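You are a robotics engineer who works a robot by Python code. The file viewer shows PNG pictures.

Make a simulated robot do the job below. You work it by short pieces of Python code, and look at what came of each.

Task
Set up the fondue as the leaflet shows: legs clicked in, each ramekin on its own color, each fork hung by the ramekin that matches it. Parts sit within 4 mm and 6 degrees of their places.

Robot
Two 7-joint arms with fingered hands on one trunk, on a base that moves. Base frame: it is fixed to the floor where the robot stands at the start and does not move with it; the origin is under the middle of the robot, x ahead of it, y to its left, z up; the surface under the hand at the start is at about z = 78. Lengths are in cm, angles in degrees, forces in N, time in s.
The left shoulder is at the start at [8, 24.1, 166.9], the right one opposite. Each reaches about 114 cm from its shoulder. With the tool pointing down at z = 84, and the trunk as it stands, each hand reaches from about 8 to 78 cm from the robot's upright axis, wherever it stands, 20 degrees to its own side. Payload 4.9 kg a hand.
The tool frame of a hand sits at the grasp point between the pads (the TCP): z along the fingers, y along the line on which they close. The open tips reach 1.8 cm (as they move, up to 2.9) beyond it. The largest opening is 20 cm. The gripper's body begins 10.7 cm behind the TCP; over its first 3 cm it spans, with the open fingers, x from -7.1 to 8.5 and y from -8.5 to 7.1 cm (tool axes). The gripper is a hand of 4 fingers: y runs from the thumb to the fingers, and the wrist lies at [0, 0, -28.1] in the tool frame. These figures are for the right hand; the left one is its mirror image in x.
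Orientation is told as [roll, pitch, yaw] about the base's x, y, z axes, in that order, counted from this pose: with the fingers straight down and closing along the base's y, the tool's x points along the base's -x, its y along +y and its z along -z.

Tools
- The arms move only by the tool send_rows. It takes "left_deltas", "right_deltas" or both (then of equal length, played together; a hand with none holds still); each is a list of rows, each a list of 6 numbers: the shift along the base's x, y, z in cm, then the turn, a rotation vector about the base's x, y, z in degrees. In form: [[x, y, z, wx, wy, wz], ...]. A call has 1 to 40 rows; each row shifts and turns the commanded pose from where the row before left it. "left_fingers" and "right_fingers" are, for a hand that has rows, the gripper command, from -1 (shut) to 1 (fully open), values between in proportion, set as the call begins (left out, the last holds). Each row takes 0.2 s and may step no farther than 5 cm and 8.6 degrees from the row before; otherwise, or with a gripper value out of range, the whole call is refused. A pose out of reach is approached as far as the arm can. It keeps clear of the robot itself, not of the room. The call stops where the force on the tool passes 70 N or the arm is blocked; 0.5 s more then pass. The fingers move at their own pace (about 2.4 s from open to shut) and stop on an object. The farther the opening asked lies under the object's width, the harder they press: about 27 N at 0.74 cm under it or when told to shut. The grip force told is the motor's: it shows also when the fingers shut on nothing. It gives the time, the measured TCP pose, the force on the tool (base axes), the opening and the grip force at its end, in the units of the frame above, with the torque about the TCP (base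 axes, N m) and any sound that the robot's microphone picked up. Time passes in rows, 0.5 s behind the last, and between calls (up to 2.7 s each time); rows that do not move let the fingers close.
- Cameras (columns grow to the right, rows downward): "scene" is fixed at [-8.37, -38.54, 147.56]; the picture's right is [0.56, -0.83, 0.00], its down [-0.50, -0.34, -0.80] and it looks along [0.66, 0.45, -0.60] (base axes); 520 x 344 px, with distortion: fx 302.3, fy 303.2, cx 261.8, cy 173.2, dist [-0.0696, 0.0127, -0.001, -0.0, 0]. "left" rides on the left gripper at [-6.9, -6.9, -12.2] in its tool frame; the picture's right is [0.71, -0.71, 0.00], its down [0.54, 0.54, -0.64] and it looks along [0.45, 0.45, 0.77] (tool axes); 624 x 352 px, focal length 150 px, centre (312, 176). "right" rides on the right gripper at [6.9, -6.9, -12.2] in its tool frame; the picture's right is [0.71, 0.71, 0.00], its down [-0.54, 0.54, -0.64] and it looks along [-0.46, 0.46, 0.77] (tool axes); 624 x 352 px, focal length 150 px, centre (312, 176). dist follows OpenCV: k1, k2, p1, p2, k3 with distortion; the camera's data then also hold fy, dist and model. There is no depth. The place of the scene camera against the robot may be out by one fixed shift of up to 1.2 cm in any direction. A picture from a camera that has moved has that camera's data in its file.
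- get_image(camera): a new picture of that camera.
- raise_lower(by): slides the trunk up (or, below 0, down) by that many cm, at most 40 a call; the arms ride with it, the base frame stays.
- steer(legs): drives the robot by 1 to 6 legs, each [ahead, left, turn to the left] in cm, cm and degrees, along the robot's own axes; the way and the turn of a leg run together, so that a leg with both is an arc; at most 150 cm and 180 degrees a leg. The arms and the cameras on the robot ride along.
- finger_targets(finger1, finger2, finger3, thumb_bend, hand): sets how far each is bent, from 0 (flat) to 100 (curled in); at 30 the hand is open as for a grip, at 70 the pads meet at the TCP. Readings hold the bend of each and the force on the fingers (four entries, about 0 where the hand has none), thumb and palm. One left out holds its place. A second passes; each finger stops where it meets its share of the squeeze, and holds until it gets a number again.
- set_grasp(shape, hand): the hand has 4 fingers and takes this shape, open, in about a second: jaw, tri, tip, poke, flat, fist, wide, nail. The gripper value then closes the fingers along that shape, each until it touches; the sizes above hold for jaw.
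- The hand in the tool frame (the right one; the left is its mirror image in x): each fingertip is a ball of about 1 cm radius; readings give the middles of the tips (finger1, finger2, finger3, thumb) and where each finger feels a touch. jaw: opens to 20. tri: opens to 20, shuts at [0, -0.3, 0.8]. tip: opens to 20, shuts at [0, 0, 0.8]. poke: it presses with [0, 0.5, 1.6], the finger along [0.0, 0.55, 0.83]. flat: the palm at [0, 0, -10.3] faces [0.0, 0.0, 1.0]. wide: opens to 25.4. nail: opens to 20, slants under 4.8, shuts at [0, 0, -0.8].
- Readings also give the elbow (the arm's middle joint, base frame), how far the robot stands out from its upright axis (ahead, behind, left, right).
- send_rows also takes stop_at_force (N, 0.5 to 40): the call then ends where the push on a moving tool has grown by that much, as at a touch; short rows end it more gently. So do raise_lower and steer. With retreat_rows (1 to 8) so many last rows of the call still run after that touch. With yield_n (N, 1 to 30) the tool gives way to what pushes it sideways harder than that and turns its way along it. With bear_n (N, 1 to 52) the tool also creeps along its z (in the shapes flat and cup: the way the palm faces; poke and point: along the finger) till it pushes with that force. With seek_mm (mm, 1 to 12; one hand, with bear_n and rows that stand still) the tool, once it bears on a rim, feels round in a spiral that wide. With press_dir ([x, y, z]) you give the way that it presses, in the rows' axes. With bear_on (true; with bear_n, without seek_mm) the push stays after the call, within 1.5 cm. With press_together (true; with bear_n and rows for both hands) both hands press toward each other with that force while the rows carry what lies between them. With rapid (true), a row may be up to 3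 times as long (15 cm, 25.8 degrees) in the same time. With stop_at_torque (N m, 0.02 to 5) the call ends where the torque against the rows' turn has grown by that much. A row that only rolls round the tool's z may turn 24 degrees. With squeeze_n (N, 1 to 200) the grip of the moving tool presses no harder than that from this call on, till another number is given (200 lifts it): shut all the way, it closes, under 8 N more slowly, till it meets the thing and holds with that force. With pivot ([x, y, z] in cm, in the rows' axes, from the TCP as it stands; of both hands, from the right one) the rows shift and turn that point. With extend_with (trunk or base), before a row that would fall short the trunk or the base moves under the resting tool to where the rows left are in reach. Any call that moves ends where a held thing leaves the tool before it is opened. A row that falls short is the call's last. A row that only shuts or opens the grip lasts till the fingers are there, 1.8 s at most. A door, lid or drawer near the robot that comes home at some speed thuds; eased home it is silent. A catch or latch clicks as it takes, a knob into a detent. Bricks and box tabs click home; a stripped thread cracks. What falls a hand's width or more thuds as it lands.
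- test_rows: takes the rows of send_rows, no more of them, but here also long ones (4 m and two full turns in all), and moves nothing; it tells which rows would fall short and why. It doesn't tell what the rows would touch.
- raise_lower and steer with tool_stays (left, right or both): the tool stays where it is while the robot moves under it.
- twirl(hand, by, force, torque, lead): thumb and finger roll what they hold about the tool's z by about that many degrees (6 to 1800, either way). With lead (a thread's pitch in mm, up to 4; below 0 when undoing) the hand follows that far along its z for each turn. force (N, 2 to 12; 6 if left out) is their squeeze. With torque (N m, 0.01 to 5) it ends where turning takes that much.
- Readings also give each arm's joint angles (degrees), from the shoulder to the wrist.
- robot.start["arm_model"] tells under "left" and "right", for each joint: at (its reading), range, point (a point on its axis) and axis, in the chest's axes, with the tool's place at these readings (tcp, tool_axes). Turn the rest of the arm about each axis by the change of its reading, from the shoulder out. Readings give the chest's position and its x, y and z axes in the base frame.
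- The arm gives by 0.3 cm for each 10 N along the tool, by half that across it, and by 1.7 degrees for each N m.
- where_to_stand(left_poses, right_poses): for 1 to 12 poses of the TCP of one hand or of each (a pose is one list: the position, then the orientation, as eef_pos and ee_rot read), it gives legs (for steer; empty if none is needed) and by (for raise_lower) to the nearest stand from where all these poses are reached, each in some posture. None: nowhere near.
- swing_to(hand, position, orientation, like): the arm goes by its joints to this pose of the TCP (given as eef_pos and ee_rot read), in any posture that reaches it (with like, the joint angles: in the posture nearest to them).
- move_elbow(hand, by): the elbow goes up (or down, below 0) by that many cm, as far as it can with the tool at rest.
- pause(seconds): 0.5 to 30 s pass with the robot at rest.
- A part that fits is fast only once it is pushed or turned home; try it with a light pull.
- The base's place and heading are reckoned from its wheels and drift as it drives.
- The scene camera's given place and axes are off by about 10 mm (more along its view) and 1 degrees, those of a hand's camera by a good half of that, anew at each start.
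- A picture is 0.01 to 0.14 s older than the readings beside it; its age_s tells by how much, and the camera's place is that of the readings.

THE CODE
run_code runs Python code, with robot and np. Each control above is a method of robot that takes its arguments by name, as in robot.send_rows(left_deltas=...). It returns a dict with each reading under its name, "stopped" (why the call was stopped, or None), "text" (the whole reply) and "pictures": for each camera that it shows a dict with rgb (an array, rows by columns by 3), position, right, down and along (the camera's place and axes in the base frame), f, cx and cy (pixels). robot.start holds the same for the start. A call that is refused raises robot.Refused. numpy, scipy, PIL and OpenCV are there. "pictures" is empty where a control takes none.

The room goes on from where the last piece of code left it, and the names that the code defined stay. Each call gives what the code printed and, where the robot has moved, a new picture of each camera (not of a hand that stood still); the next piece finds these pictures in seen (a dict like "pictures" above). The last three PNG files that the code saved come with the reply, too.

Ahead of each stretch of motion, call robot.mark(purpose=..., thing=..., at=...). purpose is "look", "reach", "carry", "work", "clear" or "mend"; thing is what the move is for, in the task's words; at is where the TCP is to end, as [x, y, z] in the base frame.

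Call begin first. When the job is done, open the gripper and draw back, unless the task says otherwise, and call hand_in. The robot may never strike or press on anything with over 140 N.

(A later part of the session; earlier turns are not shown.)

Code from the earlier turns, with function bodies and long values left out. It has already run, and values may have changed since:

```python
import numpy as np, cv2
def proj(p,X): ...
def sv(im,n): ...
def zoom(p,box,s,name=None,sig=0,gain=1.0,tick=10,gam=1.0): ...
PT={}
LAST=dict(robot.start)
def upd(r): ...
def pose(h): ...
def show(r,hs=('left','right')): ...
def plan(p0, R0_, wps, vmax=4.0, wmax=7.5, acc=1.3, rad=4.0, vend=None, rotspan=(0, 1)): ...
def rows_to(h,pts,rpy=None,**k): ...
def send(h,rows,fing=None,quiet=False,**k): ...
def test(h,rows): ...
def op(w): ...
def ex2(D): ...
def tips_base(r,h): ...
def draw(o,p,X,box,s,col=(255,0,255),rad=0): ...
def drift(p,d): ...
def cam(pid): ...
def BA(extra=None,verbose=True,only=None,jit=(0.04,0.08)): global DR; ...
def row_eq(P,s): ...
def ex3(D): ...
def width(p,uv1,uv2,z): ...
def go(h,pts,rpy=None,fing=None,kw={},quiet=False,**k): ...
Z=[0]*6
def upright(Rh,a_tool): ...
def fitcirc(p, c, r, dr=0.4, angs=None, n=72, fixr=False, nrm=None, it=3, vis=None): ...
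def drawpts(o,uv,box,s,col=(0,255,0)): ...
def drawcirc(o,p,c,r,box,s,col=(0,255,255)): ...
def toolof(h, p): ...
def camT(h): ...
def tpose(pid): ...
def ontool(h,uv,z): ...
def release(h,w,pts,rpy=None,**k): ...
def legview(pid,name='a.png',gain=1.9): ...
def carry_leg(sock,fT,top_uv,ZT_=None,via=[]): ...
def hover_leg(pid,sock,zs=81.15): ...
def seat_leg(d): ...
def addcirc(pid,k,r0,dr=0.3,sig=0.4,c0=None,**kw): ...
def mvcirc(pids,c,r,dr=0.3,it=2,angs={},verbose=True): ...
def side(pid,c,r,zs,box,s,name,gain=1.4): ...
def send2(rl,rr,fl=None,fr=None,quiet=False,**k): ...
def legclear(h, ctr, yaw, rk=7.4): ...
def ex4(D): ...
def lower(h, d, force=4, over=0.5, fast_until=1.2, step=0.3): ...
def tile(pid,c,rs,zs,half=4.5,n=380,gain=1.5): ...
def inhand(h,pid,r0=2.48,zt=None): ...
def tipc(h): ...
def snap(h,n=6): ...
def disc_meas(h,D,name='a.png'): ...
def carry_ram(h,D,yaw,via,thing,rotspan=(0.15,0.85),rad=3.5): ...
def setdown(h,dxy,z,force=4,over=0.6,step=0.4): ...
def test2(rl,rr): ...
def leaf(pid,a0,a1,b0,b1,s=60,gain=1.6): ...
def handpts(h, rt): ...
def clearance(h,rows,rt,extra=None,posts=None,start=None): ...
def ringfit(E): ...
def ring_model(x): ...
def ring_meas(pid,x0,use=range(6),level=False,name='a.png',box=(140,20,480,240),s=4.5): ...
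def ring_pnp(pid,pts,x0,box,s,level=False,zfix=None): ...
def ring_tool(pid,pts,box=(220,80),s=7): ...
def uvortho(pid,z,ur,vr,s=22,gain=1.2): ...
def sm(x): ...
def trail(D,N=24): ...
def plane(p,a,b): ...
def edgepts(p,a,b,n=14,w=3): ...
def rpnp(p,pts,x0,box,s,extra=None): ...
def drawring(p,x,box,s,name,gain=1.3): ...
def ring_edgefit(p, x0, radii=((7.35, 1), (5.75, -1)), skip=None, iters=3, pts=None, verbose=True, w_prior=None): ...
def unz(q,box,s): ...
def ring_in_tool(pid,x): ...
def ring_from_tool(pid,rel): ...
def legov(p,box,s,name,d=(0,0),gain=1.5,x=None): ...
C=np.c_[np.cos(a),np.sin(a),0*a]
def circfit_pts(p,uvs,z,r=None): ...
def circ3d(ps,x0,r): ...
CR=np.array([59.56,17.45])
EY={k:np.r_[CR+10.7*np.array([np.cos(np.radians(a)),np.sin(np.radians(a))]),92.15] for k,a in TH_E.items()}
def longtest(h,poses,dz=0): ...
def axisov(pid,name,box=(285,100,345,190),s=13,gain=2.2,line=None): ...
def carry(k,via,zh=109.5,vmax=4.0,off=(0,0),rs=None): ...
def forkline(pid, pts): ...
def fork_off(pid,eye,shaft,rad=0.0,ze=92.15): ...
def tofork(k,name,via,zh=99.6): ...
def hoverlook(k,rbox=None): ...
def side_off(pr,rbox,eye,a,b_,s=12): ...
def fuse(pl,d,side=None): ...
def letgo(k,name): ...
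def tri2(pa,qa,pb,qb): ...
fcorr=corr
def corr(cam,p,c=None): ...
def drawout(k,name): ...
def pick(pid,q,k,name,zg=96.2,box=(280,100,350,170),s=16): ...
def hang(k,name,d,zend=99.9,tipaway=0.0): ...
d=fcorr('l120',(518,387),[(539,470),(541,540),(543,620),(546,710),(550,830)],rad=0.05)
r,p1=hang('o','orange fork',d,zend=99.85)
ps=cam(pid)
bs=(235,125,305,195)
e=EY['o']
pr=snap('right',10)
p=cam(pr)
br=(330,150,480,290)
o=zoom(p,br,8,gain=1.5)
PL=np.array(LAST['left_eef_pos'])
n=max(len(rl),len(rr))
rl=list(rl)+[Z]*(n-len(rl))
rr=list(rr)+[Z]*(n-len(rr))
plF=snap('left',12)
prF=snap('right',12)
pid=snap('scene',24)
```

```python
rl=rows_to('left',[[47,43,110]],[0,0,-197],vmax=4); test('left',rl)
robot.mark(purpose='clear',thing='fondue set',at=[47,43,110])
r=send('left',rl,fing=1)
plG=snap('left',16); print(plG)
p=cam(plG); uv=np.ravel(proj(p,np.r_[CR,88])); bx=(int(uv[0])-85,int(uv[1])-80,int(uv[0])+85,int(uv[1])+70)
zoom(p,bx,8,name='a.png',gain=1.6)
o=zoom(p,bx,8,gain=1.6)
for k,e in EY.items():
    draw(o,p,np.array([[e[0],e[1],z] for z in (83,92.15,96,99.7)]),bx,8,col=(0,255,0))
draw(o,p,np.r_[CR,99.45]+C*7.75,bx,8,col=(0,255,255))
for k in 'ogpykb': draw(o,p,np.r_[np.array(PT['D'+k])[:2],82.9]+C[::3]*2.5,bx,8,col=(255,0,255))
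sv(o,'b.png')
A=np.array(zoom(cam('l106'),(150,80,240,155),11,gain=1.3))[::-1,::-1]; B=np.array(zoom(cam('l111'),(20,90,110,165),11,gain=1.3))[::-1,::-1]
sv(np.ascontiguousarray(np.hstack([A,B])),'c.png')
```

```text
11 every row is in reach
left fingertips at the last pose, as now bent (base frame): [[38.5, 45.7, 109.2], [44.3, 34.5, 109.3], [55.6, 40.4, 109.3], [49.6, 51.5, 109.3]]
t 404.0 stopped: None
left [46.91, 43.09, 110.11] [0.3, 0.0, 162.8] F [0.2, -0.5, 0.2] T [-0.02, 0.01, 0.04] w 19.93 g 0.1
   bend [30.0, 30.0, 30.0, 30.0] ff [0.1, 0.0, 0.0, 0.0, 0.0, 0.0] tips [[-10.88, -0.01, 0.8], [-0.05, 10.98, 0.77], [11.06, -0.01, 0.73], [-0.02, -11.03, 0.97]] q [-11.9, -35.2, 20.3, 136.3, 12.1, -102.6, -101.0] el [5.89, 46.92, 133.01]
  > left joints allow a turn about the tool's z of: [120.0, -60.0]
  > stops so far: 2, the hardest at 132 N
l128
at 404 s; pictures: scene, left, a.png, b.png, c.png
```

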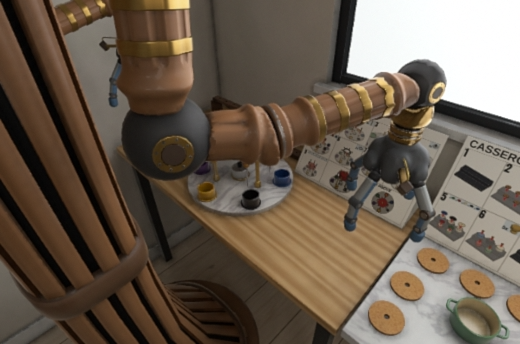

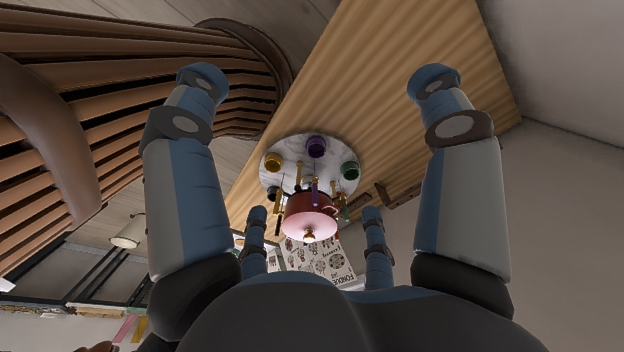

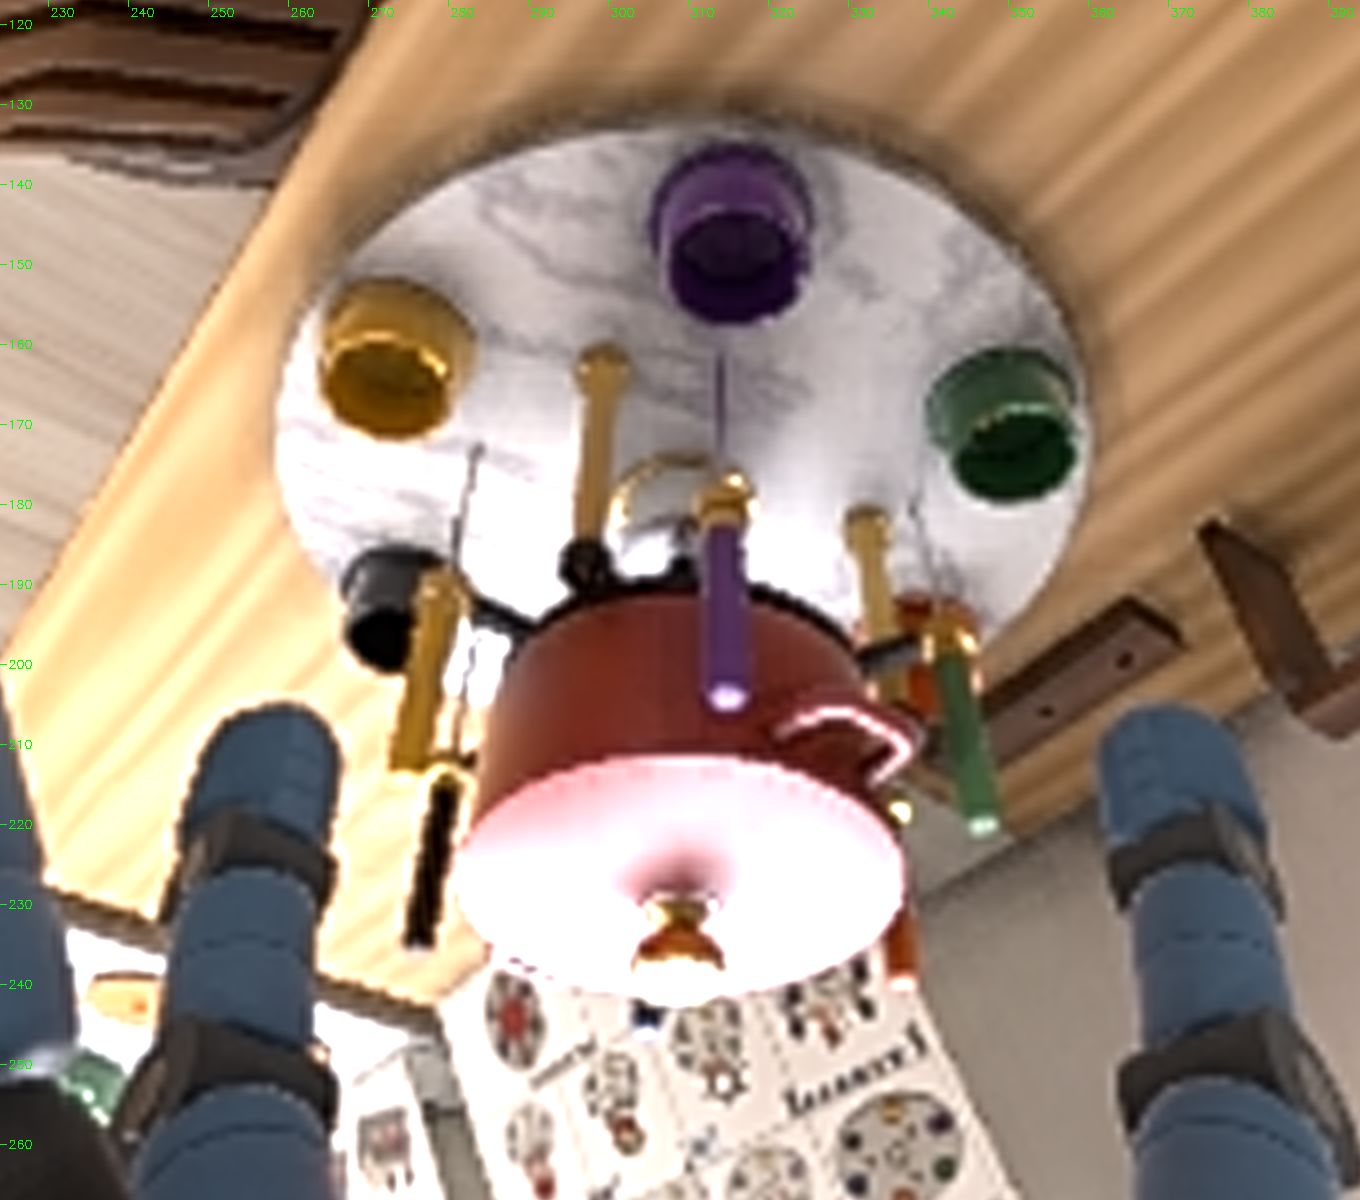

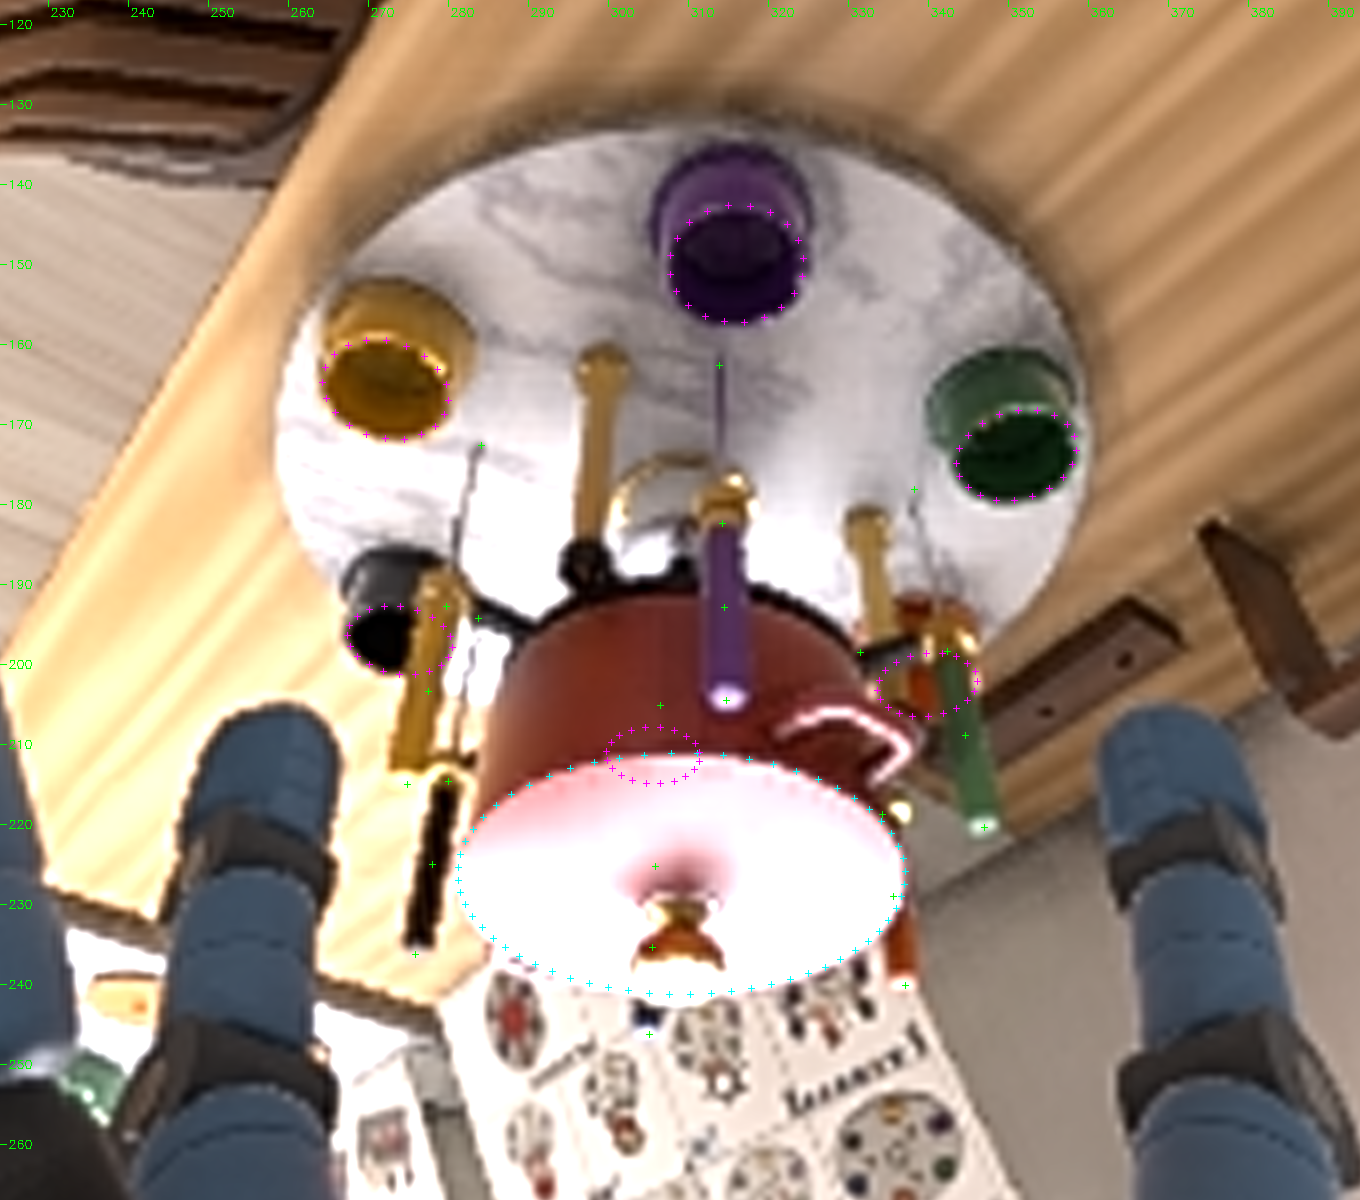

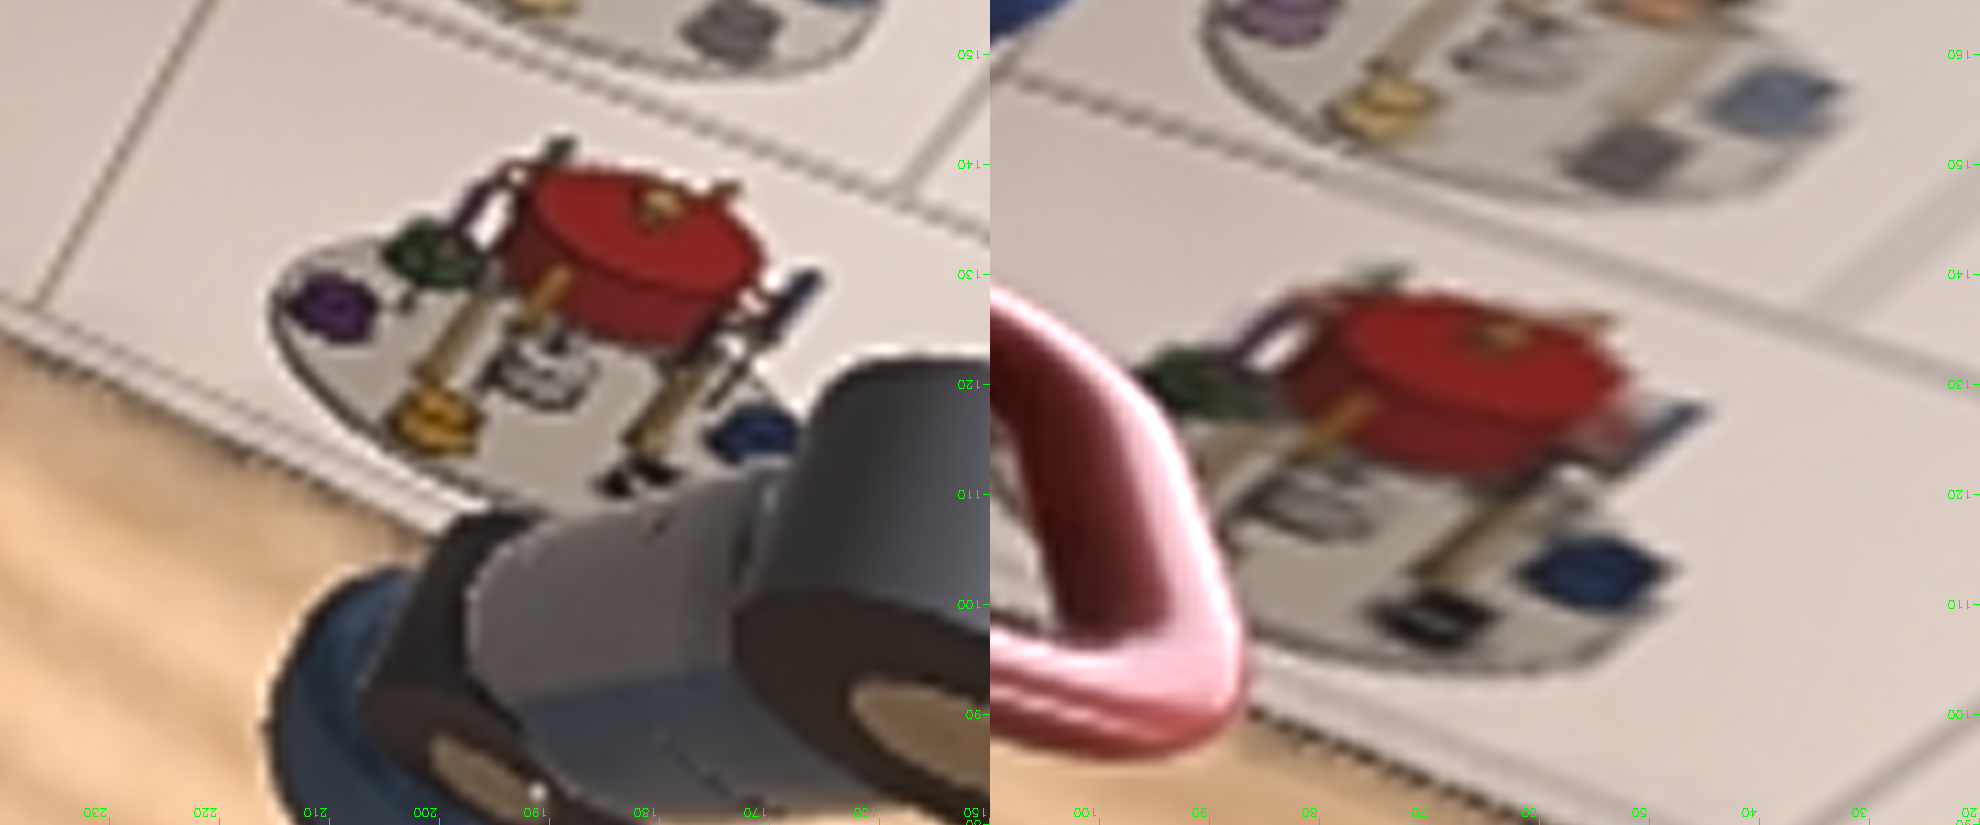

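```python
A=np.array(zoom(cam('l121'),(88,130,138,172),20,gain=1.4))[::-1,::-1]
sv(np.ascontiguousarray(A),'a.png')
pr=snap('right',8); p=cam(pr); bx=(60,0,340,170); o=zoom(p,bx,5,gain=1.1)
for k in ('K1','K2','K3','K4'): draw(o,p,np.array(PT[k])+C[::3]*4.1,bx,5,col=(0,0,255))
sv(o,'b.png')
print(LAST['left_eef_pos'],LAST['left_gripper_width'],LAST['right_eef_pos'],LAST['right_gripper_width'],LAST['stops so far'])
```

```text
[46.91, 43.09, 110.11] 19.93 [47.99, -32.96, 100.14] 16.42 2, the hardest at 132 N
at 404 s; pictures: a.png, b.png
```

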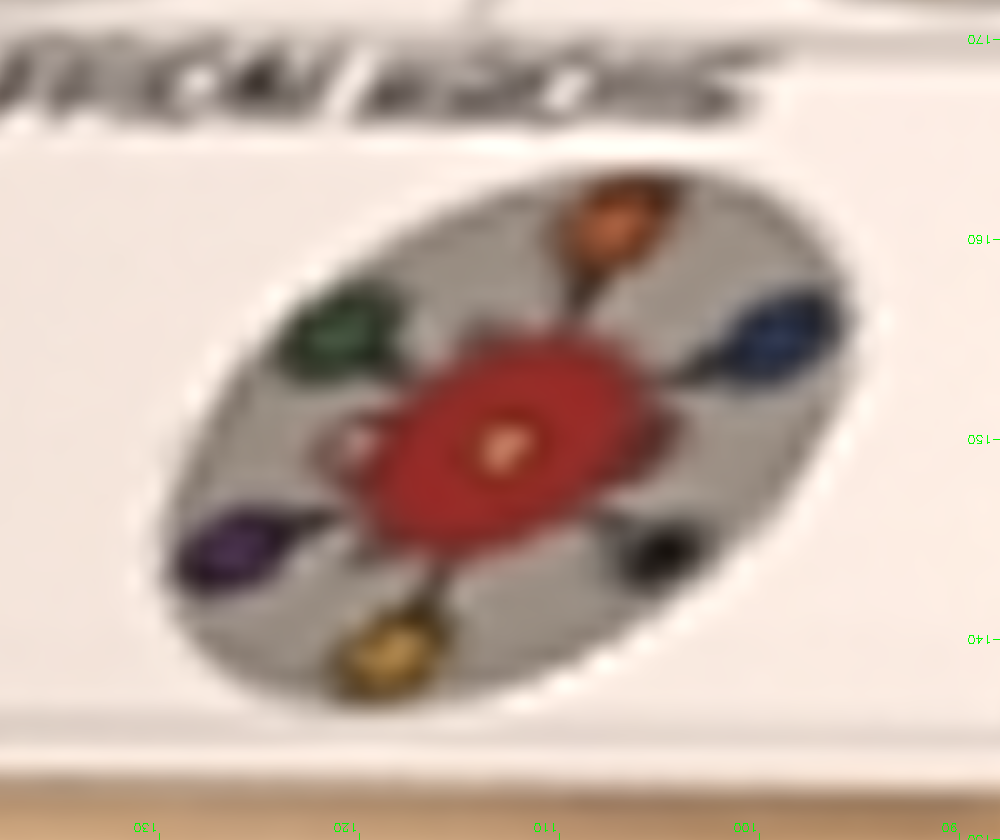

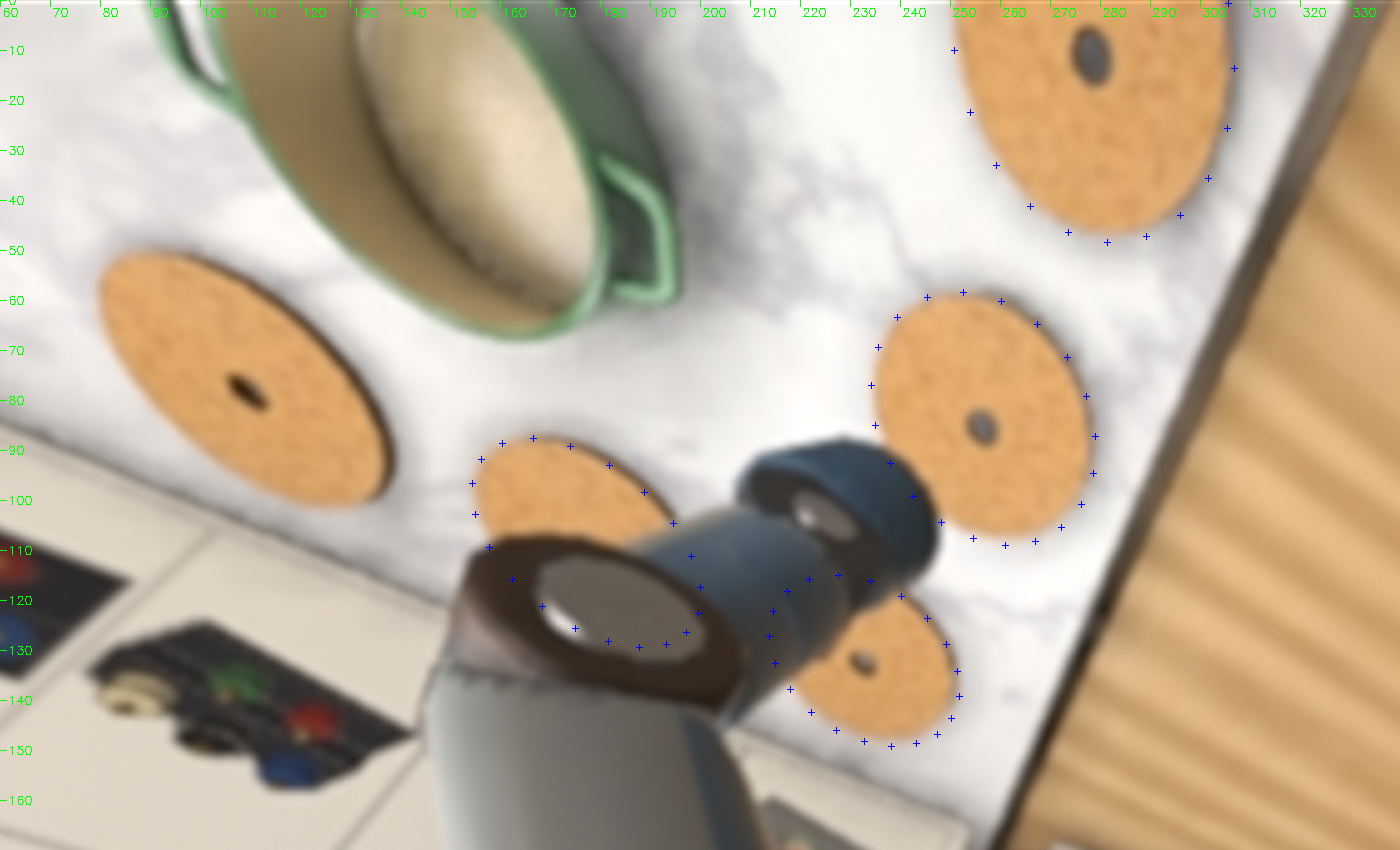

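Request:
hand_in()

```text
Handed in.
```

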